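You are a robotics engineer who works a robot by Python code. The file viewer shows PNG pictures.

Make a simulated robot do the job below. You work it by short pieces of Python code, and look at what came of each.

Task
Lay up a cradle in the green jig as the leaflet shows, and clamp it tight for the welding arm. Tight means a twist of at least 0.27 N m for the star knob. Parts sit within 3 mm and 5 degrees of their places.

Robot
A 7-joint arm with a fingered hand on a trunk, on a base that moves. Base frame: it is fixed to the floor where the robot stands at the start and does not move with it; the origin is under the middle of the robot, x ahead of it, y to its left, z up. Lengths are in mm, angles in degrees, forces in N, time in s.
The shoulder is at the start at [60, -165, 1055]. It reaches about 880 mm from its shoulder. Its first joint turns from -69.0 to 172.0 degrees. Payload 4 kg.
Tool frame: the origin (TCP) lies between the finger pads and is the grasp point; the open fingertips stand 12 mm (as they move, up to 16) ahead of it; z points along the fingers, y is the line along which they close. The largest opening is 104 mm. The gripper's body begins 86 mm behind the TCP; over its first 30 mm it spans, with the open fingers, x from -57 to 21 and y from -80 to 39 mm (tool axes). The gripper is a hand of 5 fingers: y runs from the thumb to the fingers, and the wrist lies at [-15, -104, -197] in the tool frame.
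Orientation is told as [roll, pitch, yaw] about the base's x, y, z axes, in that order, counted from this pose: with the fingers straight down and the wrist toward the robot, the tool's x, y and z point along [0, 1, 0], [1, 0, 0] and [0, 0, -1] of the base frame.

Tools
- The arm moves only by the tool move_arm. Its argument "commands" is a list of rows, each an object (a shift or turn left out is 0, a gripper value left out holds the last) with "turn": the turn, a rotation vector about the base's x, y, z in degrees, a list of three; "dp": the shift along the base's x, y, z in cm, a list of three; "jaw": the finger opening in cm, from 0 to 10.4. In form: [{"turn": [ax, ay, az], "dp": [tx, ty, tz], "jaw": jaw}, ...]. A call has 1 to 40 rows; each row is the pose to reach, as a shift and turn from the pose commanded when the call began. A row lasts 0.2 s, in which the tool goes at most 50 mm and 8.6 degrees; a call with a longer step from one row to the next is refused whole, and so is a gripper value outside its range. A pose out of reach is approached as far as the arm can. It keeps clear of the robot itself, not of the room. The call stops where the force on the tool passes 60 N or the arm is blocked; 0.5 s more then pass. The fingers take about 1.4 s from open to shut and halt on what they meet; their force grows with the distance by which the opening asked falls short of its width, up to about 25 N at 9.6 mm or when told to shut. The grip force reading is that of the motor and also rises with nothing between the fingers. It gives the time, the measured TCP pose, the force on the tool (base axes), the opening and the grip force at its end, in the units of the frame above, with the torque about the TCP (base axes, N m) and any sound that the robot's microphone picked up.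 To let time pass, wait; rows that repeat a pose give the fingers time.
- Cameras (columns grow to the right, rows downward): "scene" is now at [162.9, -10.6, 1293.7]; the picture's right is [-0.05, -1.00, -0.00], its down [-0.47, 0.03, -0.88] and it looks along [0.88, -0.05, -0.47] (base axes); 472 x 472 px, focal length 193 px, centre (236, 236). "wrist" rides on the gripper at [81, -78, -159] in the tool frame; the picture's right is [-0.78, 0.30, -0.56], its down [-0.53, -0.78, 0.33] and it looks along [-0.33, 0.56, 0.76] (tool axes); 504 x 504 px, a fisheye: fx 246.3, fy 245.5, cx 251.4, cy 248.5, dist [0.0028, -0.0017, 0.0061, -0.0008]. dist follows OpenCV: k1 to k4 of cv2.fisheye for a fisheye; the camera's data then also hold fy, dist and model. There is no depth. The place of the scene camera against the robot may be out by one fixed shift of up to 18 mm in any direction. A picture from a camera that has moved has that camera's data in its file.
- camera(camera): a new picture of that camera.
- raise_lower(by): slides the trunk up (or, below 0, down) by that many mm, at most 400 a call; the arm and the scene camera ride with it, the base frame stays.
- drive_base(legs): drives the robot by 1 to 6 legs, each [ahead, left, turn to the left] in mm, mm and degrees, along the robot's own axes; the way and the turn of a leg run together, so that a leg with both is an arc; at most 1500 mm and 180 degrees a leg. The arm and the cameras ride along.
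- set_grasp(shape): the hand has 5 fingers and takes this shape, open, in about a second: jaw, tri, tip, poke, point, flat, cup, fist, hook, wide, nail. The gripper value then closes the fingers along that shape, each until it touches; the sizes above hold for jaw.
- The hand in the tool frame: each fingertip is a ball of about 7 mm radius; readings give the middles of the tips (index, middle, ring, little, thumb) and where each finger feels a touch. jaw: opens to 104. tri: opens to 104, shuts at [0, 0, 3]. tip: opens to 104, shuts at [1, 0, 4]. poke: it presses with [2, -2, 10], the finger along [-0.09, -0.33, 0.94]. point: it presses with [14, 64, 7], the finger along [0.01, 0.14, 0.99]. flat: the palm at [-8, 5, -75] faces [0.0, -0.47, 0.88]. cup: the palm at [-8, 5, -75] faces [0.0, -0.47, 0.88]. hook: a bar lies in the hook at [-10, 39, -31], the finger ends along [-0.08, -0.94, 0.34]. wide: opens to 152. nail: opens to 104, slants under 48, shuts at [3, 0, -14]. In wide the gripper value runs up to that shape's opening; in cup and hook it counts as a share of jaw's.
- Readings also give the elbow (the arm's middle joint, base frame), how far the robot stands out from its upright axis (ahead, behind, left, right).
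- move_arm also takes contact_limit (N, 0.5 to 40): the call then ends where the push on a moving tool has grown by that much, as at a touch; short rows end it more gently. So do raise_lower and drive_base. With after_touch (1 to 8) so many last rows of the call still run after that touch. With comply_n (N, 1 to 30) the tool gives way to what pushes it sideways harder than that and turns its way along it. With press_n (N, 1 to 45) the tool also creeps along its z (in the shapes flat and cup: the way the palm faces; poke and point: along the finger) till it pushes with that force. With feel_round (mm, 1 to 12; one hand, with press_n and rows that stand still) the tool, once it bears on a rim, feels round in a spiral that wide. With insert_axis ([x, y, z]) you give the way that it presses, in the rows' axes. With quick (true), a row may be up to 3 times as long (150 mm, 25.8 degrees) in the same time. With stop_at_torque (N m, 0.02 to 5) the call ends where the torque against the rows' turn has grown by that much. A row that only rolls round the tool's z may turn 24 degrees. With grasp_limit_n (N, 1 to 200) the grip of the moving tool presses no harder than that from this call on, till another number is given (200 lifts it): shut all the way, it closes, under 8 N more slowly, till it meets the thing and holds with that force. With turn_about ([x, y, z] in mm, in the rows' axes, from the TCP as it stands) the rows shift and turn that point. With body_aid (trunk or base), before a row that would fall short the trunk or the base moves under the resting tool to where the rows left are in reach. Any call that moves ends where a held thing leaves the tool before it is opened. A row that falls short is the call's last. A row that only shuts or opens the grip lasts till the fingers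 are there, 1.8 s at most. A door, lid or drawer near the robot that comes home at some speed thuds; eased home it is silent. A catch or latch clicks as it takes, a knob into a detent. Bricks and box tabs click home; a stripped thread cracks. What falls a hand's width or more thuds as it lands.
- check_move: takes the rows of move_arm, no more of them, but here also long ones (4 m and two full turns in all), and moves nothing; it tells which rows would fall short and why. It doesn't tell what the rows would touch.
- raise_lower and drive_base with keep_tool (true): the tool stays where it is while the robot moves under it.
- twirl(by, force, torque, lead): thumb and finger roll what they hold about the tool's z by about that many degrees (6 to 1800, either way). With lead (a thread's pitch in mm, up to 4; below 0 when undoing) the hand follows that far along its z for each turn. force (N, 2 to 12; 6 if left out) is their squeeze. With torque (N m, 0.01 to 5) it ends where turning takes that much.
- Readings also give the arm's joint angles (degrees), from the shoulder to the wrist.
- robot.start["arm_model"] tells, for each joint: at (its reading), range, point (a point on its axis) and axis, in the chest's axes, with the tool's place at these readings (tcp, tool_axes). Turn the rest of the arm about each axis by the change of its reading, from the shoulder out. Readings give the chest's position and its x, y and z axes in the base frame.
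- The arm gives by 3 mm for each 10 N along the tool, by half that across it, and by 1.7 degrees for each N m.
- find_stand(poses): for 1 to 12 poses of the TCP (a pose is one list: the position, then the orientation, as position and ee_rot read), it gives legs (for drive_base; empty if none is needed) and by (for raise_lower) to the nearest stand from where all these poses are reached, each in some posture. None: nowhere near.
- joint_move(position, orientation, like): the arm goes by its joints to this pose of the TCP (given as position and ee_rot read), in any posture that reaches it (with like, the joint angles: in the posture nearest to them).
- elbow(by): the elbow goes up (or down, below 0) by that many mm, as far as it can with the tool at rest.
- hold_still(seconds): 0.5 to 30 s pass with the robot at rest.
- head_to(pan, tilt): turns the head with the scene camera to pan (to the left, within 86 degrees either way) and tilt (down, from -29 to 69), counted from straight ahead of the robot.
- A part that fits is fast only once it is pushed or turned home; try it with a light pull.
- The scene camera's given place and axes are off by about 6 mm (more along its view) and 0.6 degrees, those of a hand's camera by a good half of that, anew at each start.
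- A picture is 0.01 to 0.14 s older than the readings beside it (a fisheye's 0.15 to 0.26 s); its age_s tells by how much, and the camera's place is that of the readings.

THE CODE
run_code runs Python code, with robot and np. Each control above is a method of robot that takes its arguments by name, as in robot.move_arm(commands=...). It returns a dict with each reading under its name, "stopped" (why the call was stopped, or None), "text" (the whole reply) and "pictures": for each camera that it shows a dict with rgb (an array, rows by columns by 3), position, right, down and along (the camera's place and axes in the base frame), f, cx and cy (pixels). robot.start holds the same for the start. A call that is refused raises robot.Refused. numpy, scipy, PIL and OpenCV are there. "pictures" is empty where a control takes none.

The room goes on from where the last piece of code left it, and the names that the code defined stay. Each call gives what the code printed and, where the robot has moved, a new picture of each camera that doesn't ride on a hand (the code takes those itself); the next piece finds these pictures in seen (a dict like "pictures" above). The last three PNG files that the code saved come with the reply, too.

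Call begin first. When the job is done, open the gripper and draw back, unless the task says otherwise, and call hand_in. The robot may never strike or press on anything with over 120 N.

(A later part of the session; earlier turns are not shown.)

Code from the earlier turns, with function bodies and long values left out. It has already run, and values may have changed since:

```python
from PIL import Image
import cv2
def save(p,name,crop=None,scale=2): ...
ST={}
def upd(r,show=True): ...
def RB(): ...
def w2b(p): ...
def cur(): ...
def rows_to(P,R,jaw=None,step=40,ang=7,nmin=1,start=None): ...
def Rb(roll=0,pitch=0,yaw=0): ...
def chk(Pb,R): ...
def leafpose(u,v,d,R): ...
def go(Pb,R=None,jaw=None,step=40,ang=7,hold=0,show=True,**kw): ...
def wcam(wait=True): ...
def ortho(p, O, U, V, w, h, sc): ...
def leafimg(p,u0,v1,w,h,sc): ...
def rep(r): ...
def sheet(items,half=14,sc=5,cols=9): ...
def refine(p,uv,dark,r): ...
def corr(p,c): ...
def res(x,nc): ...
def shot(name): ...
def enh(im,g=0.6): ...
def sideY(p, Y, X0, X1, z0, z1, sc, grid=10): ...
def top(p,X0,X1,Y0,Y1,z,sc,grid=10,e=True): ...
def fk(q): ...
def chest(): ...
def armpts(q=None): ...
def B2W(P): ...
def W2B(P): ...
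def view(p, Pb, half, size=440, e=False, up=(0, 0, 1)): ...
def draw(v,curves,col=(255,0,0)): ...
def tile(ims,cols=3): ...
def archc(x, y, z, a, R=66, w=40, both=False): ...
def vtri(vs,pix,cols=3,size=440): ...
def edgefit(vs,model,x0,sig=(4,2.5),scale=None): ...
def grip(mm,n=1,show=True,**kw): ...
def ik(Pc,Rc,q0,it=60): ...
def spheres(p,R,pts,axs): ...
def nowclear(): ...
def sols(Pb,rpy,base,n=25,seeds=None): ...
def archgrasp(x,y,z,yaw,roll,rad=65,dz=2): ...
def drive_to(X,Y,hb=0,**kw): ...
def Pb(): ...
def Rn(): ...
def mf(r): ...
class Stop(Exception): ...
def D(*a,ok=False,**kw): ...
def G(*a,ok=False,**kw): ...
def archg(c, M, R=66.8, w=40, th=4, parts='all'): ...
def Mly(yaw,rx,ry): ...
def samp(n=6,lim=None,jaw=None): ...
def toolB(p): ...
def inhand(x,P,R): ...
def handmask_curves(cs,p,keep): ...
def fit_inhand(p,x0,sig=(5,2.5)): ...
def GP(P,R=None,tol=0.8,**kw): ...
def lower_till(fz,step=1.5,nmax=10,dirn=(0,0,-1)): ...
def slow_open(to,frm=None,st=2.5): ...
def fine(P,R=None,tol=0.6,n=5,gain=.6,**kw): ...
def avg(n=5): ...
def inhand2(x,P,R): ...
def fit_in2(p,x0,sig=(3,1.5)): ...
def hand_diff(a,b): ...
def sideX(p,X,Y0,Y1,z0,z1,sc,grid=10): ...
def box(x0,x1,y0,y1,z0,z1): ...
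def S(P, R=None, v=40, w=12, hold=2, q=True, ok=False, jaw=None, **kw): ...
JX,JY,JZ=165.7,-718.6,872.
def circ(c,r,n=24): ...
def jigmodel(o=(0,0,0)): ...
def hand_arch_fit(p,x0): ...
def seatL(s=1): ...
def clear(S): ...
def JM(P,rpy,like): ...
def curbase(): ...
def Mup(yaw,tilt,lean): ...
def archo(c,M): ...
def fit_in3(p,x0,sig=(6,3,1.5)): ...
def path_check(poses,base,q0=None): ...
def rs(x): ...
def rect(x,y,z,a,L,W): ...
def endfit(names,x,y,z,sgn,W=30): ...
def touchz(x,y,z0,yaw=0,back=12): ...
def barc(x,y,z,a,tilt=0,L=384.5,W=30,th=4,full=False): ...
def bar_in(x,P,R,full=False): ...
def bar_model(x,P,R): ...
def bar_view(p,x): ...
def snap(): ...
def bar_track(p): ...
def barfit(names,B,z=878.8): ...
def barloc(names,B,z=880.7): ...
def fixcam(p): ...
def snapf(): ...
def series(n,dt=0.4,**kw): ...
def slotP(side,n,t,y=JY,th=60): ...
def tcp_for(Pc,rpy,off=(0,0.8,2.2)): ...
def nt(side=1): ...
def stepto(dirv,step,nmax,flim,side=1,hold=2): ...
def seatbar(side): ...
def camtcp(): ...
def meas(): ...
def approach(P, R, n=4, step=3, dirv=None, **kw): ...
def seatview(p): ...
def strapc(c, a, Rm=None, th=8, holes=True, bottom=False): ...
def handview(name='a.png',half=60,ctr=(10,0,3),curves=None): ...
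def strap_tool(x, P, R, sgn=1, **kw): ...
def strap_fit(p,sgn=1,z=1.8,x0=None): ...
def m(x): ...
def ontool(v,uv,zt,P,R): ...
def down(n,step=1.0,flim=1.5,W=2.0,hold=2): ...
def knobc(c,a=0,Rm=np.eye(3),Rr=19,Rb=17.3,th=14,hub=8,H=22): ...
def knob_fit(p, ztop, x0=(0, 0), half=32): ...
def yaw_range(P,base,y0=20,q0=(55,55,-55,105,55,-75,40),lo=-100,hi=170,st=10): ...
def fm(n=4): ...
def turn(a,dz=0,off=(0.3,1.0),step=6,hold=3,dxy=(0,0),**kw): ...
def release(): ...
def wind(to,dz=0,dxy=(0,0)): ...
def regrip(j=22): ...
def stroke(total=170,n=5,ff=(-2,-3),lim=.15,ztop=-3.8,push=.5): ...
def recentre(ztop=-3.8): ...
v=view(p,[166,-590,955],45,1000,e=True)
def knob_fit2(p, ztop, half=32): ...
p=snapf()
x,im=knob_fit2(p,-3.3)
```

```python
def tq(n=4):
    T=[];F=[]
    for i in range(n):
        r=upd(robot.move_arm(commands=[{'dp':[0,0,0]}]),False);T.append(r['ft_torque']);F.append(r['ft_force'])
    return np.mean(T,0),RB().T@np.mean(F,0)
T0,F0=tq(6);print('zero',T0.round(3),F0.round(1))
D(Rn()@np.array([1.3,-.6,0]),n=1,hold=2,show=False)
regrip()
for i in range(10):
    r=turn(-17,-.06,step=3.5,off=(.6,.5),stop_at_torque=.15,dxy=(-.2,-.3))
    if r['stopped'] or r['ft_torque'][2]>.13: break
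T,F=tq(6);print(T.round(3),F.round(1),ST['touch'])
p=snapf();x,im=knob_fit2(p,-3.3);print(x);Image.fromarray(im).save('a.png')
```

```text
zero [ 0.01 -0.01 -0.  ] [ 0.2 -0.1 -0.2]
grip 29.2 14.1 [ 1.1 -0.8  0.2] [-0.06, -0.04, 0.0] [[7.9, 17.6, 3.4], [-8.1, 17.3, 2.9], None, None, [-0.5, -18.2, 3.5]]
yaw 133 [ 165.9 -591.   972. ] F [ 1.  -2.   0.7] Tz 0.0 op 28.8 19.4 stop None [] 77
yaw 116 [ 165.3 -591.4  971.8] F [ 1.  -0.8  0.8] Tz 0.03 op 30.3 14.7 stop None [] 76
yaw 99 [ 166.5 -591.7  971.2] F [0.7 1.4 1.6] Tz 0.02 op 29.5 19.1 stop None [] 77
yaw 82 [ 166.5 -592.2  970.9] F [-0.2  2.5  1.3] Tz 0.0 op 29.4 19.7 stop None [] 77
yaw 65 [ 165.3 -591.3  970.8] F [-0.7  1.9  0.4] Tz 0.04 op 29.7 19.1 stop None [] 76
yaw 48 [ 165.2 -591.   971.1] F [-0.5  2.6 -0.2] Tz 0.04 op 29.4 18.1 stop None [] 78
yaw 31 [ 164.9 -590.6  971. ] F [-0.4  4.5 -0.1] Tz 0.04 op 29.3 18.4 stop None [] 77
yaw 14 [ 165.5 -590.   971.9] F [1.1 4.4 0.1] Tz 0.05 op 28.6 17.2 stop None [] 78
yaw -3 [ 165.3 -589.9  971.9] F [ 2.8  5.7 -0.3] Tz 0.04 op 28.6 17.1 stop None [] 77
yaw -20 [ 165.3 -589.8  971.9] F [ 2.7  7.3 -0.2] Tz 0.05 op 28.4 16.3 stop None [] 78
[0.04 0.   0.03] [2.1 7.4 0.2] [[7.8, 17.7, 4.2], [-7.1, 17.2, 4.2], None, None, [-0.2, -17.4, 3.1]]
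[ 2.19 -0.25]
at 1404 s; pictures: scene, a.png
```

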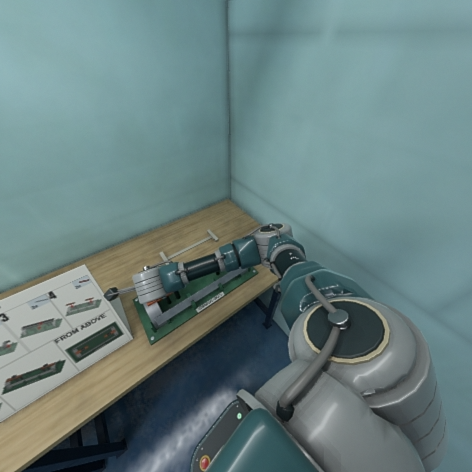

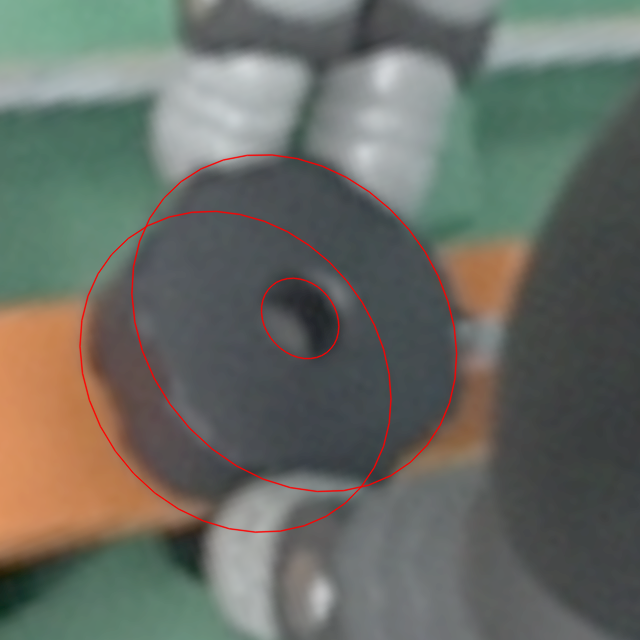

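```python
def stroke(total=170,n=10,lim=.13,push=.3,gain=.18):
    f=fm(3)
    for i in range(n):
        dz=-1.25*total/n/360+float(np.clip((f[2]-push)*.1,-.2,.2))
        r=turn(-total/n,dz,step=3.5,off=(.6,.5),stop_at_torque=.15,dxy=np.clip(f[:2]*gain,-.7,.7));f=mf(r)
        if r['stopped'] or r['ft_torque'][2]>lim: return False
    return True
release()
wind(150,dz=-.7,dxy=(1.5,.5))
x,_=knob_fit(snapf(),-3.3);print(x)
regrip()
print(stroke())
T,F=tq(6);print(T.round(3),F.round(1),ST['touch'])
p=snapf();x,im=knob_fit2(p,-3.3);print(x);Image.fromarray(im).save('a.png')
```

```text
released 47.1 [-0.2  0.1 -0.2]
t 1413.5 stop None | Pb [ 166.62 -591.56  970.4 ] rpy [  0.   -0.2 150. ] F [-1.   0.2 -1. ] T [-0.01 -0.04  0.01] open 47.4 ff 0.1 elb [   8. -798. 1276.]
    ['mean force: [0.13, 0.03, 0.06]']
   q [70.1, 28.6, -91.4, 56.5, 114.8, -87.9, -119.0] {'leaf': 117, 'back': 294, 'right': 346, 'table': 173, 'jig': 75}
[-2.79  0.61]
grip 28.3 15.1 [ 1.7 -0.9  0. ] [0.0, 0.0, 0.0] [[6.0, 17.2, 4.5], [-6.3, 18.9, 4.6], None, None, [0.2, -17.7, 2.4]]
yaw 133 [ 164.6 -592.4  969.7] F [-1.2 -0.6  0. ] Tz 0.01 op 28.8 17.9 stop None [] 75
yaw 116 [ 164.9 -592.5  968.9] F [-2.   1.7 -0.2] Tz 0.06 op 28.7 17.5 stop None [] 76
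yaw 99 [ 163.5 -593.1  969.3] F [-0.7  3.4  0.1] Tz 0.03 op 28.7 18.0 stop None [] 75
yaw 82 [ 163.8 -591.8  968.9] F [-1.2  3.4  0.1] Tz 0.01 op 29.5 19.9 stop None [] 75
yaw 65 [ 163.7 -591.2  968.9] F [-1.8  4.5  0.3] Tz 0.09 op 29.5 19.9 stop None [] 75
yaw 48 [ 164.  -590.6  970.3] F [1.4 4.4 0. ] Tz 0.11 op 29.5 19.9 stop None [] 75
yaw 31 [ 163.1 -589.1  970.6] F [0.6 3.6 0. ] Tz 0.14 op 29.2 17.9 stop None [] 76
False
[0.02 0.   0.09] [ 0.8  4.2 -0.3] [[6.4, 18.4, 2.9], [-6.7, 20.0, 4.2], None, None, [-0.5, -16.8, 3.3]]
[-4.79  3.87]
at 1433 s; pictures: scene, a.png
```

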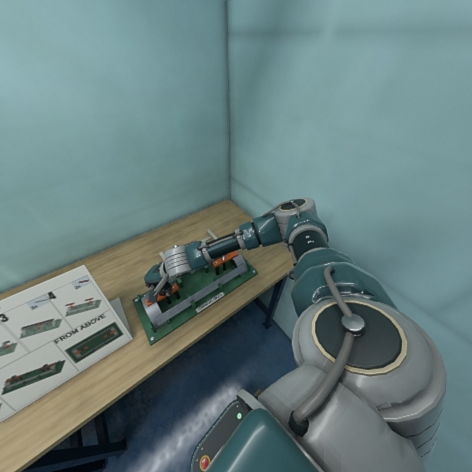

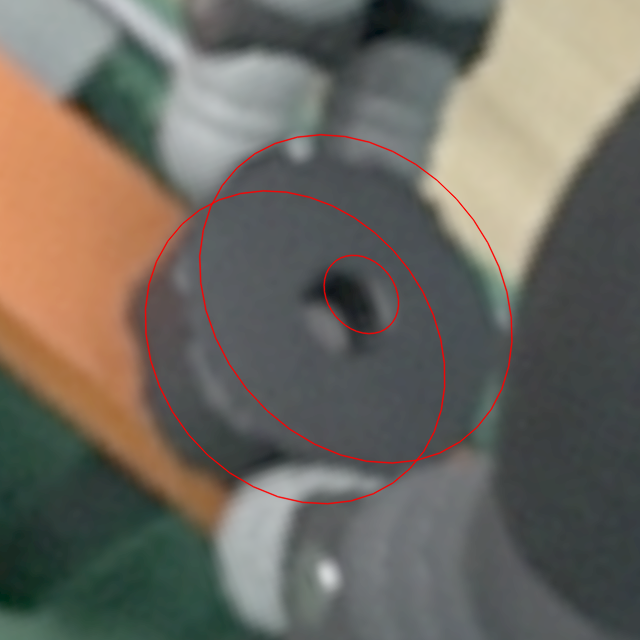

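```python
release()
wind(120,dz=0,dxy=(3,-.3))
def knob_outline(p,ztop=-3.0,x0=(0,0)):
    P,R=toolB(p);v=view(p,P+R@[0,0,ztop],32,640,up=R[:,1],e=True)
    return v,P,R
p=snapf();v,P,R=knob_outline(p)
x,im=knob_fit2(p,-3.0);print(x,Pb())
Image.fromarray(np.hstack([im,draw(v,knobc(P+R@[.3,.5,-3.0],Rb=18)[:3],(0,255,0))])).save('a.png')
```

```text
released 49.2 [ 0.2 -0.2  0.2]
t 1440.2 stop None | Pb [ 166.05 -592.75  968.8 ] rpy [  0.   -0.2 120. ] F [0.3 0.4 0.8] T [ 0.02  0.   -0.01] open 49.2 ff 0.1 elb [ -19. -852. 1279.]
    ['mean force: [0.04, 0.09, 0.0]']
   q [68.3, 38.2, -90.9, 68.2, 118.6, -68.7, -94.7] {'leaf': 137, 'back': 327, 'right': 292, 'table': 173, 'jig': 76}
[-1.99  2.98] [ 166.05 -592.75  968.8 ]
at 1440 s; pictures: scene, a.png
```

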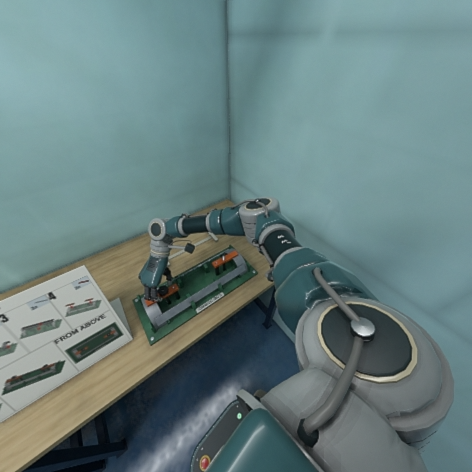

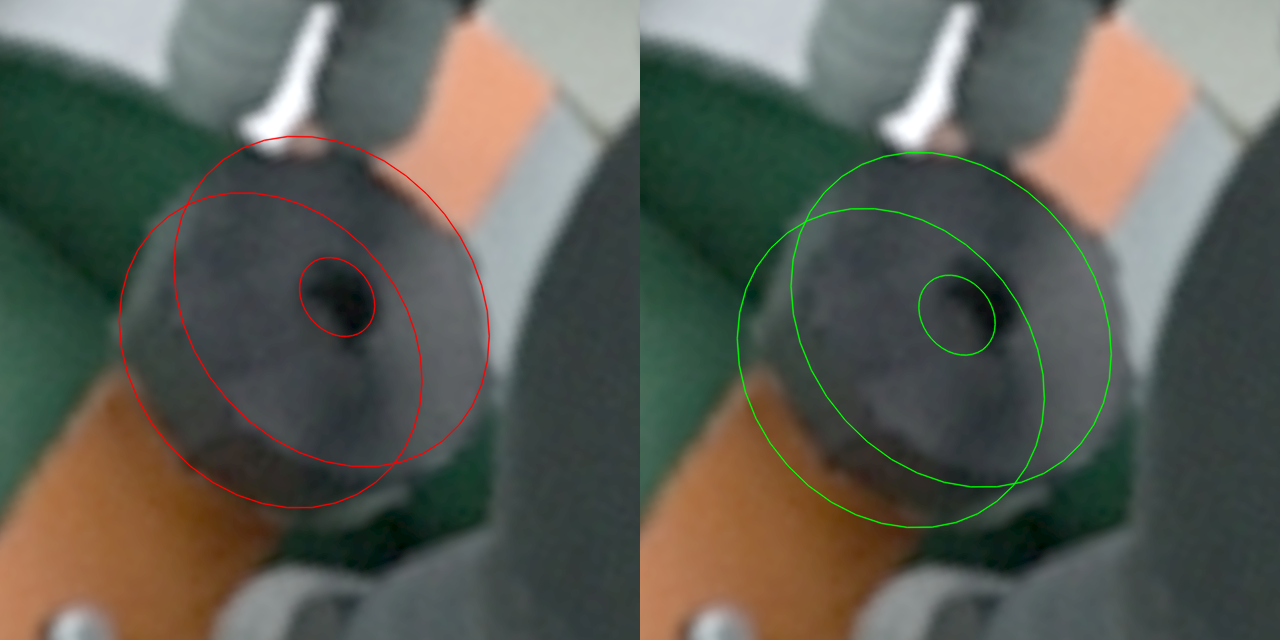

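```python
D(Rn()@np.array([-1.5,.6,-.4]),n=1,hold=2,show=False)
T0,F0=tq(6);print('zero',T0.round(3))
regrip(22);r=grip(15,3,show=False);print(r['opening'],r['finger_force'],mf(r).round(1),r['touch'])
def tighten(target=.38,st=6,nmax=12):
    for i in range(nmax):
        r=turn(-st,-1.25*st/360,step=2,off=(.4,.5),hold=2,stop_at_torque=.3)
        T,F=tq(3);print('      Tz avg %.3f'%(T[2]-T0[2]),F.round(1),np.array([t if t else [np.nan]*3 for t in ST['touch']])[[0,1,4]].round(0).tolist())
        if r['stopped'] or T[2]-T0[2]>target: return True
    return False
print(tighten(nmax=8))
p=snapf();x,im=knob_fit2(p,-3.3);Image.fromarray(im).save('a.png')
```

```text
zero [0. 0. 0.]
grip 29.1 14.5 [-0.6  0.8 -0.5] [0.02, -0.03, 0.01] [[7.9, 19.5, 3.2], [-7.2, 17.5, 4.3], None, None, [0.8, -18.4, 3.5]]
29.2 17.4 [-0.8  1.  -0.2] [[6.6, 19.4, 3.3], [-7.3, 16.3, 3.2], None, None, [-1.1, -18.3, 3.5]]
yaw 114 [ 167.9 -589.8  970.6] F [-1.8  1.3  0.4] Tz 0.13 op 27.8 24.8 stop None [] 75
      Tz avg 0.115 [-1.9  1.   1.3] [[8.0, 18.0, 3.0], [-6.0, 18.0, 3.0], [0.0, -18.0, 3.0]]
yaw 108 [ 168.  -589.7  970.6] F [ 0.2  0.2 -0.1] Tz 0.14 op 27.3 24.9 stop None [] 75
      Tz avg 0.118 [ 2.1 -0.9  0.1] [[7.0, 19.0, 4.0], [-7.0, 17.0, 3.0], [2.0, -18.0, 3.0]]
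yaw 102 [ 167.7 -589.7  970.7] F [ 1.2 -0.8  0. ] Tz 0.11 op 25.5 25.7 stop None [] 76
      Tz avg 0.102 [ 1.3 -1.1  0.1] [[8.0, 18.0, 4.0], [-7.0, 17.0, 4.0], [-0.0, -19.0, 3.0]]
yaw 96 [ 168.2 -589.3  969.5] F [-0.8  0.4  0.4] Tz 0.17 op 25.8 25.1 stop None [] 76
      Tz avg 0.145 [-1.5  1.2  0.8] [[8.0, 19.0, 4.0], [-7.0, 17.0, 5.0], [1.0, -18.0, 3.0]]
yaw 90 [ 168.4 -589.6  969.5] F [-2.1  0.4 -0.3] Tz 0.19 op 25.7 25.2 stop None [] 76
      Tz avg 0.192 [-1.6  0.7  0.3] [[8.0, 19.0, 4.0], [-7.0, 17.0, 4.0], [1.0, -18.0, 3.0]]
yaw 85 [ 168.6 -589.6  969.4] F [-2.3 -0.8  0.2] Tz 0.24 op 25.8 25.4 stop None [] 76
      Tz avg 0.168 [-2.2 -1.3 -0.5] [[9.0, 19.0, 3.0], [-7.0, 18.0, 3.0], [2.0, -18.0, 3.0]]
yaw 79 [ 168.4 -590.5  969.6] F [-1.7 -0.5  0.3] Tz 0.25 op 26.0 25.1 stop None [] 75
      Tz avg 0.228 [-2.1  0.2 -0.4] [[9.0, 18.0, 4.0], [-7.0, 17.0, 3.0], [1.0, -19.0, 3.0]]
yaw 73 [ 168.3 -590.8  969.5] F [ 0.7 -0.7  0. ] Tz 0.3 op 26.4 25.4 stop None [] 77
      Tz avg 0.245 [ 1.9 -1.3  0.2] [[8.0, 18.0, 4.0], [-8.0, 15.0, 3.0], [-0.0, -18.0, 3.0]]
False
at 1466 s; pictures: scene, a.png
```

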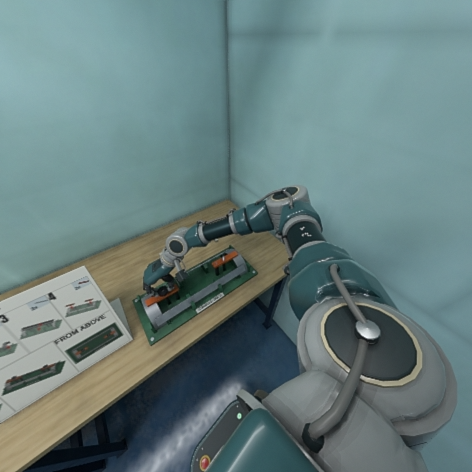

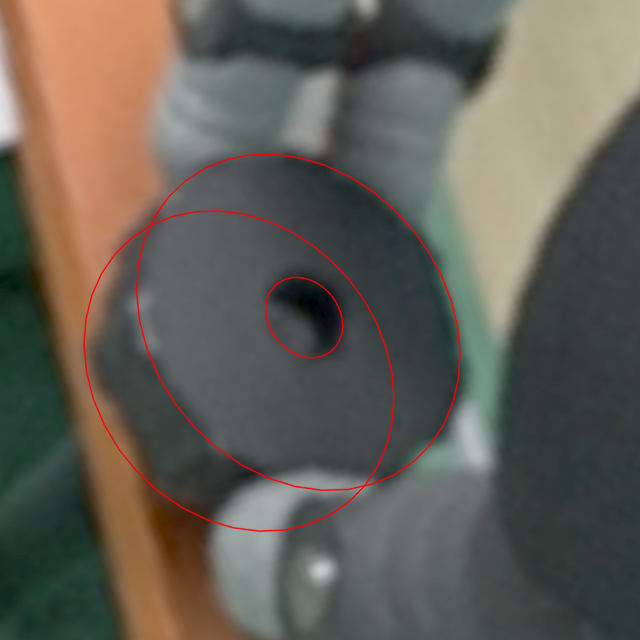

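```python
IMS=[]
def tighten(target=.36,st=6,nmax=12):
    for i in range(nmax):
        r=turn(-st,-1.25*st/360,step=2,off=(.4,.5),hold=2,stop_at_torque=.3)
        T,F=tq(4);print('      Tz avg %.3f'%(T[2]-T0[2]),F.round(1),np.array([t if t else [np.nan]*3 for t in ST['touch']])[[0,1,4]].round(0).tolist())
        IMS.append(cv2.resize(knob_outline(snapf())[0]['rgb'],(400,400)))
        if r['stopped'] or T[2]-T0[2]>target: return True
    return False
IMS.append(cv2.resize(knob_outline(snapf())[0]['rgb'],(400,400)))
print(tighten(nmax=7))
Image.fromarray(tile(IMS,4)).save('a.png')
```

```text
yaw 67 [ 167.8 -590.7  969.5] F [ 3.3 -3.2  0.2] Tz 0.27 op 26.4 24.7 stop None [] 76
      Tz avg 0.256 [ 3.3 -2.5  0.2] [[8.0, 18.0, 4.0], [-8.0, 17.0, 3.0], [1.0, -18.0, 3.0]]
yaw 61 [ 168.  -590.7  969.8] F [ 1.3 -1.5  0.1] Tz 0.29 op 25.6 24.5 stop None [] 75
      Tz avg 0.306 [ 1.4 -1.4  0.1] [[8.0, 18.0, 4.0], [-7.0, 16.0, 3.0], [0.0, -18.0, 3.0]]
yaw 55 [ 167.4 -590.4  969.8] F [ 1.6 -1.7  0. ] Tz 0.39 op 25.3 25.2 stop None [] 75
      Tz avg 0.328 [ 2.  -2.2 -0.3] [[9.0, 18.0, 4.0], [-8.0, 17.0, 3.0], [1.0, -18.0, 3.0]]
yaw 49 [ 167.4 -590.8  969.8] F [ 2.2 -2.2 -0.2] Tz 0.36 op 25.1 24.9 stop None [] 75
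      Tz avg 0.346 [ 2.3 -2.2 -0.2] [[7.0, 18.0, 4.0], [-8.0, 18.0, 4.0], [1.0, -18.0, 3.0]]
yaw 43 [ 167.6 -590.9  969.6] F [-0.8 -3.6  0.9] Tz 0.43 op 25.1 24.8 stop None [] 74
      Tz avg 0.383 [-1.8 -2.9  1.5] [[8.0, 18.0, 4.0], [-7.0, 16.0, 4.0], [2.0, -18.0, 4.0]]
True
at 1477 s; pictures: scene, a.png
```

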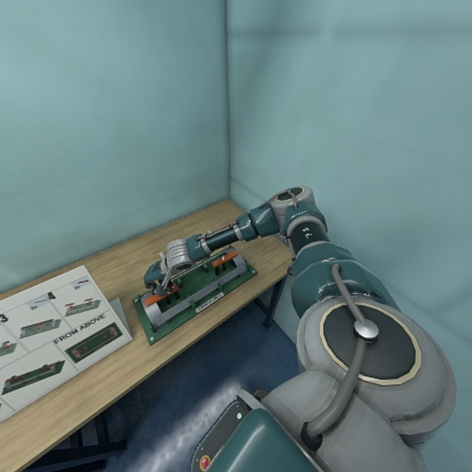

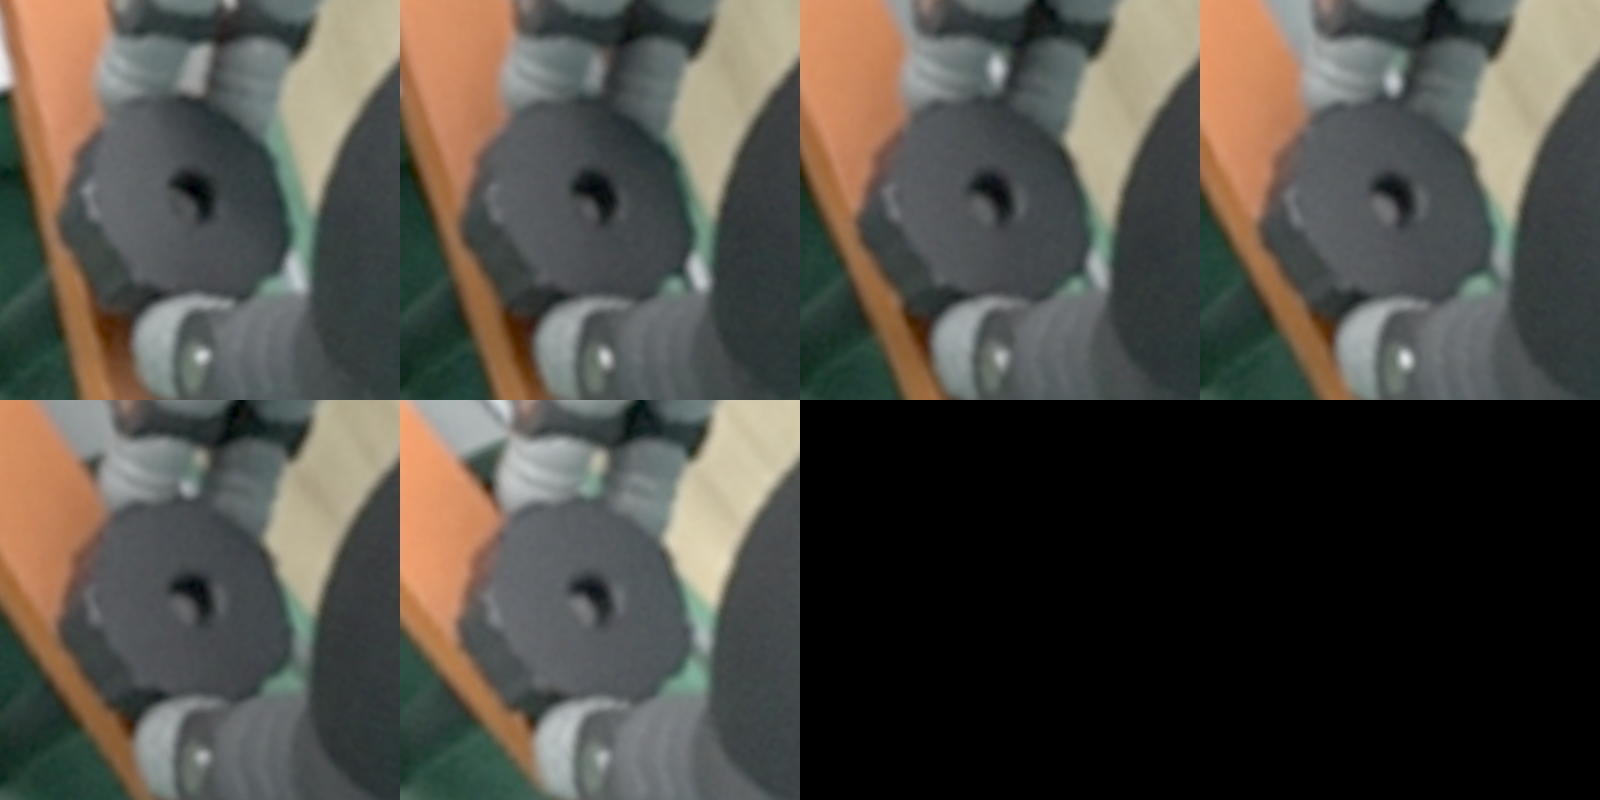

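```python
T,F=tq(6);print(T.round(3))
for j in(22,28,34,48): r=grip(j,2,show=False);print(r['opening'],r['finger_force'],r['ft_torque'],mf(r).round(1))
D([0,0,35],n=4,hold=1)
S([215,-650,1020],[0,-5,10],v=60,w=25)
p=shot('kL2');save(p,'a.png')
```

```text
[0.   0.01 0.34]
28.9 16.7 [-0.01, 0.01, 0.22] [-0.2 -3.3  0.1]
29.7 6.1 [0.01, -0.02, -0.01] [ 0.5 -2.1 -0.6]
33.9 0.0 [0.0, -0.01, -0.04] [ 0.3 -0.1  0.2]
46.8 0.0 [0.0, -0.01, 0.03] [-0.4 -0.1 -0.2]
t 1484.5 stop None | Pb [ 167.71 -590.75 1005.9 ] rpy [ 0.2 -0.1 42.1] F [0.9 0.1 0.1] T [-0.01 -0.03 -0.01] open 46.8 ff 0.0 elb [ -62. -924. 1316.]
t 1487.4 stop None | Pb [ 214.01 -649.66 1018.7 ] rpy [-0.  -5.   9.9] F [-0.2 -0.6  0. ] T [-0.01  0.01  0.01] open 46.8 ff 0.0 elb [ -78. -939. 1301.]
    ['mean force: [0.22, 0.11, 0.24]']
    q [67.2, 56.6, -91.3, 106.1, 31.1, -51.9, 69.3] {'leaf': 190, 'back': 400, 'right': 204, 'table': 219, 'jig': 131}
at 1488 s; pictures: scene, a.png
```

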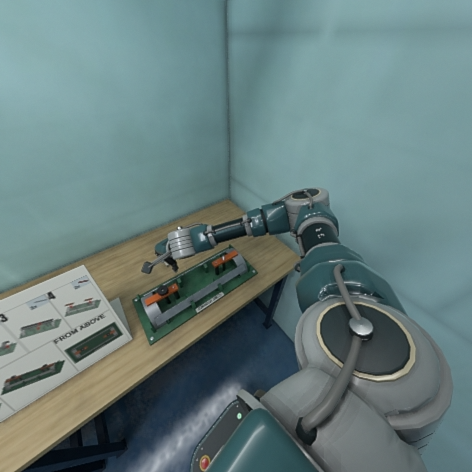

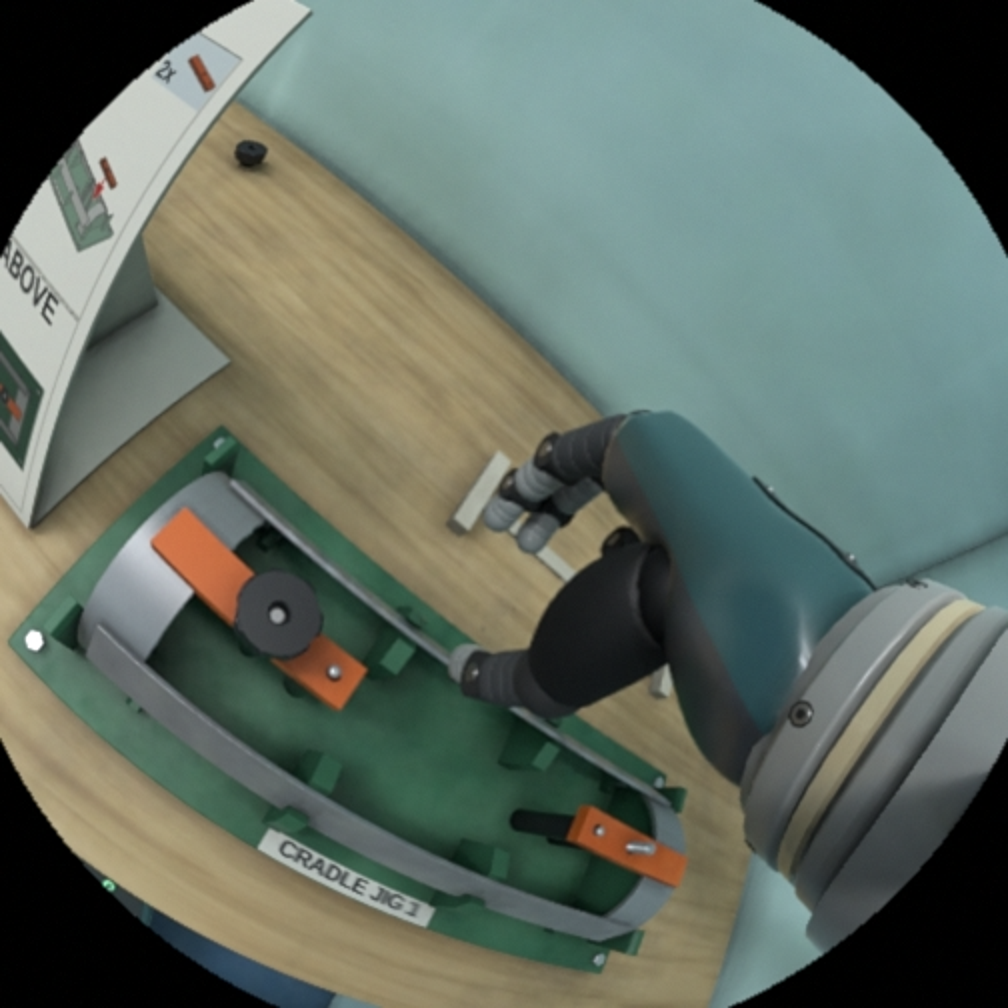

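```python
zc=curbase()[3]
poses=[([330,-620,1080],[0,0,40]),([450,-480,1060],[0,0,45]),([500,-330,1020],[0,0,45]),([520,-222,960],[0,0,45]),([520,-222,879],[0,0,45]),([520,-222,879],[0,0,65]),([520,-222,879],[0,0,25])]
for base in [(-215,-450,45,zc),(-205,-500,45,zc),(-205,-400,50,zc),(-205,-470,45,1320)]:
    print(base);path_check(poses,base)
```

```text
(-215, -450, 45, 1379.7)
[330, -620, 1080] [0, 0, 40] True [ 21. 125. -80. 117.  64.   8.  36.] [ 104. -769. 1548.] {'leaf': 182, 'back': 259, 'right': 373, 'table': 283, 'jig': 232}
[450, -480, 1060] [0, 0, 45] True [-38. 129. -28.  98.  82.  16.  43.] [ 231. -613. 1533.] {'leaf': 86, 'back': 136, 'right': 529, 'table': 263, 'jig': 284}
[500, -330, 1020] [0, 0, 45] False [-64. 140.  -1.  80.  81.   9.  61.] [ 267. -504. 1478.] {'leaf': 90, 'back': 84, 'right': 620, 'table': 229, 'jig': 314}
[520, -222, 960] [0, 0, 45] False [-64. 145.  10.  65.  66.   6.  81.] [ 261. -473. 1486.] {'leaf': 187, 'back': 27, 'right': 620, 'table': 333, 'jig': 416}
[520, -222, 879] [0, 0, 45] False [-64. 143.  25.  60. -34.  -3. 170.] [ 262. -482. 1486.] {'leaf': 233, 'back': 12, 'right': 620, 'table': 412, 'jig': 415}
[520, -222, 879] [0, 0, 65] False [-64. 145.   6.  65.  73.  23.  57.] [ 261. -474. 1486.] {'leaf': 158, 'back': 38, 'right': 620, 'table': 335, 'jig': 416}
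[520, -222, 879] [0, 0, 25] False [-64. 145.  12.  68.  18. -12. 148.] [ 261. -473. 1487.] {'leaf': 201, 'back': 19, 'right': 620, 'table': 337, 'jig': 416}
(-205, -500, 45, 1379.7)
[330, -620, 1080] [0, 0, 40] True [ 42. 121. -85. 123.  62. -11.  35.] [  92. -859. 1498.] {'leaf': 182, 'back': 259, 'right': 283, 'table': 283, 'jig': 231}
[450, -480, 1060] [0, 0, 45] True [ 37.  90. -59. 101.  74. -33.  19.] [ 204. -800. 1375.] {'leaf': 86, 'back': 136, 'right': 342, 'table': 263, 'jig': 284}
[500, -330, 1020] [0, 0, 45] True [ 45.  59. -52.  79.  60. -48.  18.] [ 253. -674. 1259.] {'leaf': 86, 'back': 86, 'right': 468, 'table': 223, 'jig': 262}
[520, -222, 960] [0, 0, 45] True [ 53.  37. -54.  51.  55. -44.  10.] [ 251. -544. 1221.] {'leaf': 41, 'back': 66, 'right': 570, 'table': 163, 'jig': 218}
[520, -222, 879] [0, 0, 45] True [ 52.  27. -54.  31.  61. -32.  -3.] [ 229. -496. 1198.] {'leaf': -9, 'back': 66, 'right': 570, 'table': 82, 'jig': 203}
[520, -222, 879] [0, 0, 65] False [ 57.  22. -48.  11.  90. -39. -56.] [ 227. -454. 1219.] {'leaf': 3, 'back': 59, 'right': 570, 'table': 83, 'jig': 229}
[520, -222, 879] [0, 0, 25] True [ 54.  29. -69.  37.  42. -36.  44.] [ 235. -496. 1208.] {'leaf': -4, 'back': 78, 'right': 570, 'table': 82, 'jig': 213}
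(-205, -400, 50, 1379.7)
[330, -620, 1080] [0, 0, 40] True [ 33. 130. -99. 113.  40.  16.  54.] [  92. -721. 1549.] {'leaf': 182, 'back': 259, 'right': 421, 'table': 283, 'jig': 232}
[450, -480, 1060] [0, 0, 45] True [ -6. 116. -53.  99.  43.  10.  68.] [ 212. -639. 1515.] {'leaf': 86, 'back': 136, 'right': 503, 'table': 263, 'jig': 284}
[500, -330, 1020] [0, 0, 45] True [-53. 120.  -3.  86.  45.   2.  79.] [ 277. -537. 1467.] {'leaf': 86, 'back': 86, 'right': 605, 'table': 223, 'jig': 308}
[520, -222, 960] [0, 0, 45] False [-64. 130.  17.  73.  42.  -1.  90.] [ 287. -463. 1462.] {'leaf': 149, 'back': 40, 'right': 679, 'table': 289, 'jig': 408}
[520, -222, 879] [0, 0, 45] False [-64. 128.   9.  82. -36. -11. 170.] [ 288. -478. 1456.] {'leaf': 95, 'back': 71, 'right': 664, 'table': 234, 'jig': 354}
[520, -222, 879] [0, 0, 65] False [-64. 136.   0.  74.  78.  25.  47.] [ 284. -435. 1471.] {'leaf': 107, 'back': 58, 'right': 684, 'table': 261, 'jig': 372}
[520, -222, 879] [0, 0, 25] False [-64. 145.  -3.  73. 162.  16.  10.] [ 272. -386. 1485.] {'leaf': 170, 'back': 26, 'right': 684, 'table': 286, 'jig': 422}
(-205, -470, 45, 1320)
[330, -620, 1080] [0, 0, 40] True [ 48. 130. -82. 123. 106. -17.  -9.] [  38. -840. 1461.] {'leaf': 182, 'back': 259, 'right': 302, 'table': 283, 'jig': 232}
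[450, -480, 1060] [0, 0, 45] True [ 23. 101. -44. 103.  89. -32.  11.] [ 184. -784. 1373.] {'leaf': 86, 'back': 136, 'right': 358, 'table': 263, 'jig': 284}
[500, -330, 1020] [0, 0, 45] True [ 35.  60. -28.  85.  58. -61.  11.] [ 238. -664. 1183.] {'leaf': 87, 'back': 86, 'right': 478, 'table': 223, 'jig': 185}
[520, -222, 960] [0, 0, 45] True [ 46.  40. -35.  64.  47. -57.   8.] [ 245. -547. 1148.] {'leaf': 12, 'back': 66, 'right': 595, 'table': 163, 'jig': 148}
[520, -222, 879] [0, 0, 45] True [ 43.  35. -36.  53.  47. -47.   3.] [ 230. -528. 1125.] {'leaf': 0, 'back': 66, 'right': 600, 'table': 82, 'jig': 128}
[520, -222, 879] [0, 0, 65] True [ 48.  34. -36.  42.  69. -48. -34.] [ 239. -512. 1140.] {'leaf': -3, 'back': 53, 'right': 600, 'table': 82, 'jig': 149}
[520, -222, 879] [0, 0, 25] True [ 44.  35. -40.  57.  29. -52.  36.] [ 228. -523. 1124.] {'leaf': -11, 'back': 77, 'right': 600, 'table': 82, 'jig': 127}
at 1488 s; pictures: none, as the robot has not moved
```

```python
res=[]
seeds=[np.array(s,float) for s in([50,35,-50,55,55,-50,10],[70,40,-90,55,80,-35,10],[90,35,-120,55,110,-30,10],[30,45,-30,55,45,-55,10])]
for X_,Y_,h_ in[(-195,-620,50),(-195,-680,55),(-195,-560,45),(-195,-560,60),(-195,-420,50),(-195,-340,50),(-195,-270,50),(-195,-400,70)]:
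    for z_ in(1250,1320,1400):
        for yaw in(35,55):
            s=[o for o in sols([520,-222,879],[0,0,yaw],(X_,Y_,h_,z_),n=6,seeds=seeds) if o[2][5]<-10 and o[4]>8]
            if s:
                o=max(s,key=lambda o:o[1]['leaf']);res.append((o[1]['leaf'],(X_,Y_,h_,z_),yaw,o[2].tolist(),o[3].tolist(),o[1],[k[1]['leaf'] for k in s]))
for o in sorted(res,key=lambda o:-o[0])[:16]: print(o)
```

```text
(92, (-195, -400, 70, 1400), 35, [43.0, 75.0, -96.0, 65.0, 30.0, -11.0, 90.0], [305.0, -445.0, 1324.0], {'leaf': 92, 'back': 72, 'right': 697, 'table': 82, 'jig': 273}, [92, 66, 56, 28])
(89, (-195, -400, 70, 1250), 35, [-25.0, 103.0, -24.0, 86.0, 53.0, -15.0, 76.0], [305.0, -471.0, 1305.0], {'leaf': 89, 'back': 72, 'right': 671, 'table': 82, 'jig': 275}, [89, 88, 71, 57, 55])
(86, (-195, -420, 50, 1320), 35, [87.0, 53.0, -136.0, 69.0, 56.0, -17.0, 72.0], [306.0, -482.0, 1297.0], {'leaf': 86, 'back': 72, 'right': 660, 'table': 82, 'jig': 276}, [86, 52, 51, 14, 6, 3])
(83, (-195, -340, 50, 1320), 35, [88.0, 65.0, -135.0, 76.0, 50.0, -15.0, 70.0], [299.0, -471.0, 1302.0], {'leaf': 83, 'back': 72, 'right': 671, 'table': 82, 'jig': 276}, [83, 60, 51, 11, 6, -11])
(82, (-195, -400, 70, 1320), 35, [55.0, 86.0, -100.0, 78.0, 47.0, -18.0, 69.0], [306.0, -484.0, 1295.0], {'leaf': 82, 'back': 72, 'right': 658, 'table': 82, 'jig': 277}, [82, 75, 70, 42])
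(81, (-195, -340, 50, 1400), 35, [62.0, 60.0, -111.0, 62.0, 47.0, -12.0, 65.0], [289.0, -456.0, 1306.0], {'leaf': 81, 'back': 72, 'right': 686, 'table': 82, 'jig': 278}, [81, 72, 67, 14, 10, -27])
(78, (-195, -420, 50, 1320), 55, [79.0, 57.0, -122.0, 63.0, 112.0, -14.0, -8.0], [303.0, -505.0, 1273.0], {'leaf': 78, 'back': 60, 'right': 637, 'table': 82, 'jig': 281}, [78, 55, 55, 22, 19, 12])
(76, (-195, -420, 50, 1400), 35, [65.0, 49.0, -114.0, 55.0, 55.0, -16.0, 62.0], [290.0, -472.0, 1295.0], {'leaf': 76, 'back': 72, 'right': 664, 'table': 82, 'jig': 278}, [76, 74, 58, 2, -6, -28])
(76, (-195, -400, 70, 1250), 55, [4.0, 96.0, -45.0, 80.0, 114.0, -15.0, -10.0], [300.0, -503.0, 1272.0], {'leaf': 76, 'back': 60, 'right': 639, 'table': 82, 'jig': 268}, [76, 65, 72, 62, 46])
(76, (-195, -400, 70, 1320), 55, [3.0, 84.0, -43.0, 72.0, 108.0, -14.0, -13.0], [300.0, -498.0, 1276.0], {'leaf': 76, 'back': 60, 'right': 644, 'table': 82, 'jig': 285}, [76, 59, 53])
(74, (-195, -560, 60, 1250), 55, [90.0, 55.0, -128.0, 59.0, 107.0, -21.0, 8.0], [311.0, -541.0, 1239.0], {'leaf': 74, 'back': 60, 'right': 553, 'table': 82, 'jig': 225}, [66, 74, 64, 58, 57, 52])
(74, (-195, -340, 50, 1320), 55, [77.0, 67.0, -119.0, 69.0, 119.0, -14.0, -22.0], [292.0, -488.0, 1278.0], {'leaf': 74, 'back': 60, 'right': 654, 'table': 82, 'jig': 286}, [74, 62, 54, 17, 14, -4])
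(72, (-195, -400, 70, 1400), 55, [9.0, 71.0, -47.0, 57.0, 117.0, -14.0, -31.0], [287.0, -477.0, 1283.0], {'leaf': 72, 'back': 60, 'right': 665, 'table': 82, 'jig': 286}, [70, 72, 38])
(71, (-195, -560, 60, 1320), 55, [76.0, 50.0, -119.0, 49.0, 114.0, -18.0, -3.0], [301.0, -520.0, 1255.0], {'leaf': 71, 'back': 60, 'right': 553, 'table': 82, 'jig': 260}, [71, 68, 57, 33, 23, 23])
(70, (-195, -420, 50, 1250), 55, [93.0, 61.0, -129.0, 72.0, 104.0, -20.0, 1.0], [304.0, -528.0, 1248.0], {'leaf': 70, 'back': 60, 'right': 614, 'table': 82, 'jig': 240}, [70, 54, 49, 42, 42, 37])
(70, (-195, -270, 50, 1320), 55, [74.0, 75.0, -117.0, 71.0, 136.0, -15.0, -43.0], [277.0, -463.0, 1284.0], {'leaf': 70, 'back': 60, 'right': 679, 'table': 82, 'jig': 288}, [70, 57, 55, 36, 15, -19])
at 1488 s; pictures: none, as the robot has not moved
```

```python
for base in [(-205,-580,60,1260),(-205,-620,62,1240),(-210,-550,62,1260)]:
    print(base)
    s=[o for o in sols([520,-222,879],[0,0,50],base,n=12,seeds=seeds) if o[2][5]<-5]
    for o in sorted(s,key=lambda o:o[3][2])[::2]: print('   ',o[2].tolist(),o[3].tolist(),o[1],o[4])
    path_check([([520,-222,879],[0,0,50]),([520,-222,950],[0,0,50]),([500,-300,1000],[0,0,50]),([450,-450,1020],[0,0,50]),([380,-560,1040],[0,0,55]),([300,-600,1060],[0,0,60])],base,q0=[70,55,-90,55,80,-30,10])
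```

```text
(-205, -580, 60, 1260)
    [43.0, 39.0, -19.0, 52.0, 42.0, -55.0, -1.0] [245.0, -546.0, 1078.0] {'leaf': 30, 'back': 63, 'right': 533, 'table': 82, 'jig': 90} 50.0
    [45.0, 43.0, -29.0, 52.0, 48.0, -52.0, 3.0] [256.0, -555.0, 1093.0] {'leaf': 36, 'back': 63, 'right': 533, 'table': 82, 'jig': 105} 50.0
    [50.0, 48.0, -45.0, 52.0, 58.0, -47.0, 8.0] [271.0, -564.0, 1119.0] {'leaf': 42, 'back': 63, 'right': 533, 'table': 82, 'jig': 129} 50.0
    [70.0, 53.0, -90.0, 52.0, 81.0, -34.0, 16.0] [293.0, -559.0, 1186.0] {'leaf': 51, 'back': 63, 'right': 533, 'table': 82, 'jig': 189} 50.0
    [78.0, 52.0, -108.0, 52.0, 90.0, -28.0, 17.0] [296.0, -550.0, 1210.0] {'leaf': 56, 'back': 63, 'right': 533, 'table': 82, 'jig': 208} 39.0
    [87.0, 49.0, -128.0, 52.0, 106.0, -21.0, 14.0] [295.0, -531.0, 1238.0] {'leaf': 61, 'back': 63, 'right': 533, 'table': 82, 'jig': 227} 19.0
[520, -222, 879] [0, 0, 50] True [ 70.  53. -90.  52.  81. -34.  16.] [ 293. -559. 1186.] {'leaf': 51, 'back': 63, 'right': 533, 'table': 82, 'jig': 189}
[520, -222, 950] [0, 0, 50] True [ 77.  57. -90.  60.  79. -41.  18.] [ 301. -579. 1218.] {'leaf': 79, 'back': 63, 'right': 533, 'table': 153, 'jig': 212}
[500, -300, 1000] [0, 0, 50] True [ 82.  74. -91.  80.  76. -46.  23.] [ 299. -671. 1246.] {'leaf': 78, 'back': 83, 'right': 471, 'table': 203, 'jig': 236}
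[450, -450, 1020] [0, 0, 50] True [ 82. 100. -91. 104.  78. -45.  19.] [ 236. -814. 1267.] {'leaf': 49, 'back': 133, 'right': 328, 'table': 223, 'jig': 253}
[380, -560, 1040] [0, 0, 55] True [ 83. 123. -91. 119.  90. -45.   0.] [ 135. -903. 1283.] {'leaf': 127, 'back': 200, 'right': 239, 'table': 243, 'jig': 230}
[300, -600, 1060] [0, 0, 60] True [ 84. 139. -89. 131.  98. -48. -10.] [  50. -938. 1287.] {'leaf': 161, 'back': 277, 'right': 204, 'table': 263, 'jig': 202}
(-205, -620, 62, 1240)
    [50.0, 40.0, -28.0, 47.0, 46.0, -54.0, 2.0] [255.0, -554.0, 1084.0] {'leaf': 37, 'back': 63, 'right': 499, 'table': 82, 'jig': 95} 45.0
    [51.0, 42.0, -32.0, 47.0, 48.0, -53.0, 3.0] [258.0, -557.0, 1090.0] {'leaf': 39, 'back': 63, 'right': 499, 'table': 82, 'jig': 100} 45.0
    [56.0, 46.0, -50.0, 47.0, 59.0, -48.0, 8.0] [272.0, -566.0, 1115.0] {'leaf': 45, 'back': 63, 'right': 499, 'table': 82, 'jig': 124} 45.0
    [72.0, 50.0, -89.0, 47.0, 82.0, -37.0, 14.0] [289.0, -563.0, 1170.0] {'leaf': 48, 'back': 63, 'right': 499, 'table': 82, 'jig': 171} 45.0
    [79.0, 50.0, -104.0, 47.0, 91.0, -32.0, 15.0] [291.0, -556.0, 1190.0] {'leaf': 50, 'back': 63, 'right': 499, 'table': 82, 'jig': 186} 43.0
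    [89.0, 46.0, -132.0, 47.0, 114.0, -24.0, 11.0] [287.0, -533.0, 1226.0] {'leaf': 52, 'back': 63, 'right': 499, 'table': 82, 'jig': 211} 15.0
[520, -222, 879] [0, 0, 50] True [ 72.  50. -89.  47.  82. -36.  14.] [ 289. -563. 1171.] {'leaf': 48, 'back': 63, 'right': 499, 'table': 82, 'jig': 171}
[520, -222, 950] [0, 0, 50] True [ 80.  54. -90.  54.  80. -44.  17.] [ 298. -580. 1203.] {'leaf': 73, 'back': 63, 'right': 499, 'table': 153, 'jig': 196}
[500, -300, 1000] [0, 0, 50] True [ 85.  71. -91.  76.  76. -49.  23.] [ 304. -676. 1230.] {'leaf': 78, 'back': 83, 'right': 466, 'table': 203, 'jig': 223}
[450, -450, 1020] [0, 0, 50] True [ 86.  98. -91. 103.  76. -50.  23.] [ 253. -826. 1243.] {'leaf': 49, 'back': 133, 'right': 316, 'table': 223, 'jig': 230}
[380, -560, 1040] [0, 0, 55] True [ 88. 121. -90. 120.  86. -51.   7.] [ 159. -923. 1248.] {'leaf': 127, 'back': 200, 'right': 219, 'table': 243, 'jig': 230}
[300, -600, 1060] [0, 0, 60] True [ 89. 135. -86. 133.  93. -55.  -1.] [  81. -963. 1247.] {'leaf': 161, 'back': 277, 'right': 179, 'table': 263, 'jig': 202}
(-210, -550, 62, 1260)
    [35.0, 43.0, -11.0, 58.0, 43.0, -57.0, -3.0] [239.0, -540.0, 1068.0] {'leaf': 26, 'back': 63, 'right': 569, 'table': 82, 'jig': 80} 56.0
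    [38.0, 49.0, -25.0, 58.0, 51.0, -52.0, 3.0] [256.0, -555.0, 1092.0] {'leaf': 37, 'back': 63, 'right': 569, 'table': 82, 'jig': 104} 56.0
    [43.0, 54.0, -39.0, 58.0, 59.0, -48.0, 7.0] [269.0, -563.0, 1117.0] {'leaf': 41, 'back': 63, 'right': 569, 'table': 82, 'jig': 128} 56.0
    [59.0, 60.0, -73.0, 58.0, 74.0, -37.0, 14.0] [288.0, -563.0, 1169.0] {'leaf': 48, 'back': 63, 'right': 569, 'table': 82, 'jig': 176} 56.0
    [76.0, 60.0, -104.0, 58.0, 88.0, -28.0, 17.0] [297.0, -549.0, 1212.0] {'leaf': 56, 'back': 63, 'right': 569, 'table': 82, 'jig': 210} 43.0
    [92.0, 55.0, -136.0, 58.0, 109.0, -18.0, 13.0] [296.0, -519.0, 1254.0] {'leaf': 67, 'back': 63, 'right': 569, 'table': 82, 'jig': 240} 11.0
[520, -222, 879] [0, 0, 50] True [ 68.  61. -90.  58.  81. -32.  16.] [ 294. -556. 1194.] {'leaf': 52, 'back': 63, 'right': 569, 'table': 82, 'jig': 195}
[520, -222, 950] [0, 0, 50] True [ 76.  65. -89.  65.  79. -40.  18.] [ 299. -576. 1222.] {'leaf': 79, 'back': 63, 'right': 566, 'table': 153, 'jig': 216}
[500, -300, 1000] [0, 0, 50] True [ 80.  81. -89.  83.  78. -45.  20.] [ 288. -665. 1249.] {'leaf': 78, 'back': 83, 'right': 477, 'table': 203, 'jig': 235}
[450, -450, 1020] [0, 0, 50] True [ 79. 107. -90. 104.  83. -43.  13.] [ 215. -799. 1277.] {'leaf': 49, 'back': 133, 'right': 343, 'table': 223, 'jig': 258}
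[380, -560, 1040] [0, 0, 55] True [ 80. 130. -91. 117.  97. -43.  -9.] [ 110. -877. 1294.] {'leaf': 127, 'back': 200, 'right': 265, 'table': 243, 'jig': 230}
[300, -600, 1060] [0, 0, 60] False [ 83. 145. -90. 128. 105. -48. -21.] [  22. -906. 1296.] {'leaf': 159, 'back': 276, 'right': 236, 'table': 263, 'jig': 202}
at 1488 s; pictures: none, as the robot has not moved
```

```python
S([235,-800,1170],[0,0,15],v=90,w=20,hold=1)
r=upd(robot.raise_lower(by=-110),False);rep(r)
drive_to(-205,-580,33)
print(ST['joint angles'],ST['stands out'])
```

```text
t 1492.3 stop None | Pb [ 234.77 -800.31 1170.3 ] rpy [ 0.  -0.2 14.8] F [ 0.2  0.2 -0.1] T [-0.04  0.02 -0.01] open 46.8 ff 0.1 elb [-146. -997. 1372.]
    q [84.9, 74.1, -85.9, 99.8, 74.4, -54.4, 22.9] {'leaf': 354, 'back': 368, 'right': 145, 'table': 375, 'jig': 274}
t 1494.2 stop None | Pb [ 234.15 -800.96 1062.1 ] rpy [ 0.  -0.2 14.8] F [-0.6  0.3 -0.2] T [-0.02  0.04  0.  ] open 46.8 ff 0.1 elb [-145. -992. 1267.]
t 1497.4 stop None | Pb [ 467.38 -553.54 1060.4 ] rpy [ 0.  -0.1 40.4] F [-0.5  0.6  0.8] T [ 0.    0.   -0.01] open 46.7 ff 0.1 elb [ 210. -892. 1265.]
base in bench [-201.85 -580.87    0.  ] 33.0 chest z 1272.4 {'leaf': 122, 'back': 124, 'right': 251, 'table': 265, 'jig': 245}
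[85.5, 74.1, -86.6, 99.5, 75.0, -54.4, 22.6] [641.0, 240.0, 240.0, 556.0]
at 1497 s; pictures: scene
```

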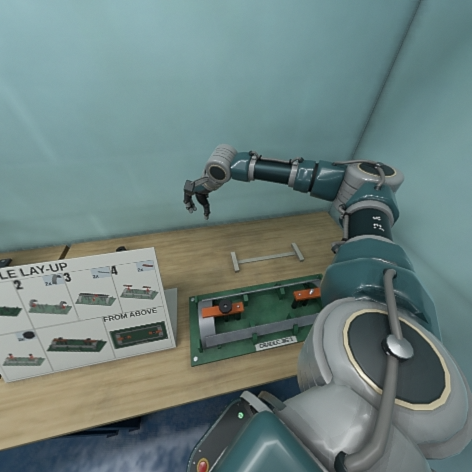

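```python
S([480,-500,1060],[0,0,50],v=70,w=20,hold=1)
drive_to(-203,-581,59,keep_tool=True)
print(ST['joint angles'])
b=curbase()
path_check([([495,-420,1050],[0,0,50]),([505,-300,1000],[0,0,50]),([520,-240,950],[0,0,50]),([520,-222,879],[0,0,50])],b)
```

```text
t 1499.0 stop None | Pb [ 479.29 -497.15 1060.4 ] rpy [ 0.1  0.3 50.1] F [-0.1  0.1 -0.9] T [ 0.01  0.01 -0.02] open 46.7 ff 0.2 elb [ 235. -847. 1259.]
    q [85.0, 65.4, -85.3, 91.1, 81.3, -53.9, 10.8] {'leaf': 111, 'back': 105, 'right': 296, 'table': 266, 'jig': 244}
t 1503.2 stop None | Pb [ 480.43 -497.19 1060.  ] rpy [ 0.2  0.2 50.1] F [-0.2 -0.2  0.1] T [0.   0.01 0.  ] open 46.7 ff 0.0 elb [ 225. -837. 1282.]
base in bench [-197.51 -581.04    0.  ] 59.2 chest z 1269.2 {'leaf': 112, 'back': 106, 'right': 304, 'table': 266, 'jig': 265}
[78.0, 104.5, -82.4, 101.2, 87.6, -48.8, 7.6]
[495, -420, 1050] [0, 0, 50] True [ 77.  92. -81.  94.  81. -49.  15.] [ 268. -780. 1272.] {'leaf': 101, 'back': 88, 'right': 362, 'table': 253, 'jig': 270}
[505, -300, 1000] [0, 0, 50] True [ 75.  72. -83.  80.  73. -47.  23.] [ 306. -673. 1242.] {'leaf': 83, 'back': 78, 'right': 469, 'table': 203, 'jig': 238}
[520, -240, 950] [0, 0, 50] True [ 73.  59. -84.  64.  74. -42.  20.] [ 308. -601. 1216.] {'leaf': 91, 'back': 63, 'right': 529, 'table': 153, 'jig': 215}
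[520, -222, 879] [0, 0, 50] True [ 67.  52. -85.  53.  76. -35.  17.] [ 297. -564. 1183.] {'leaf': 55, 'back': 63, 'right': 529, 'table': 82, 'jig': 189}
at 1503 s; pictures: scene
```

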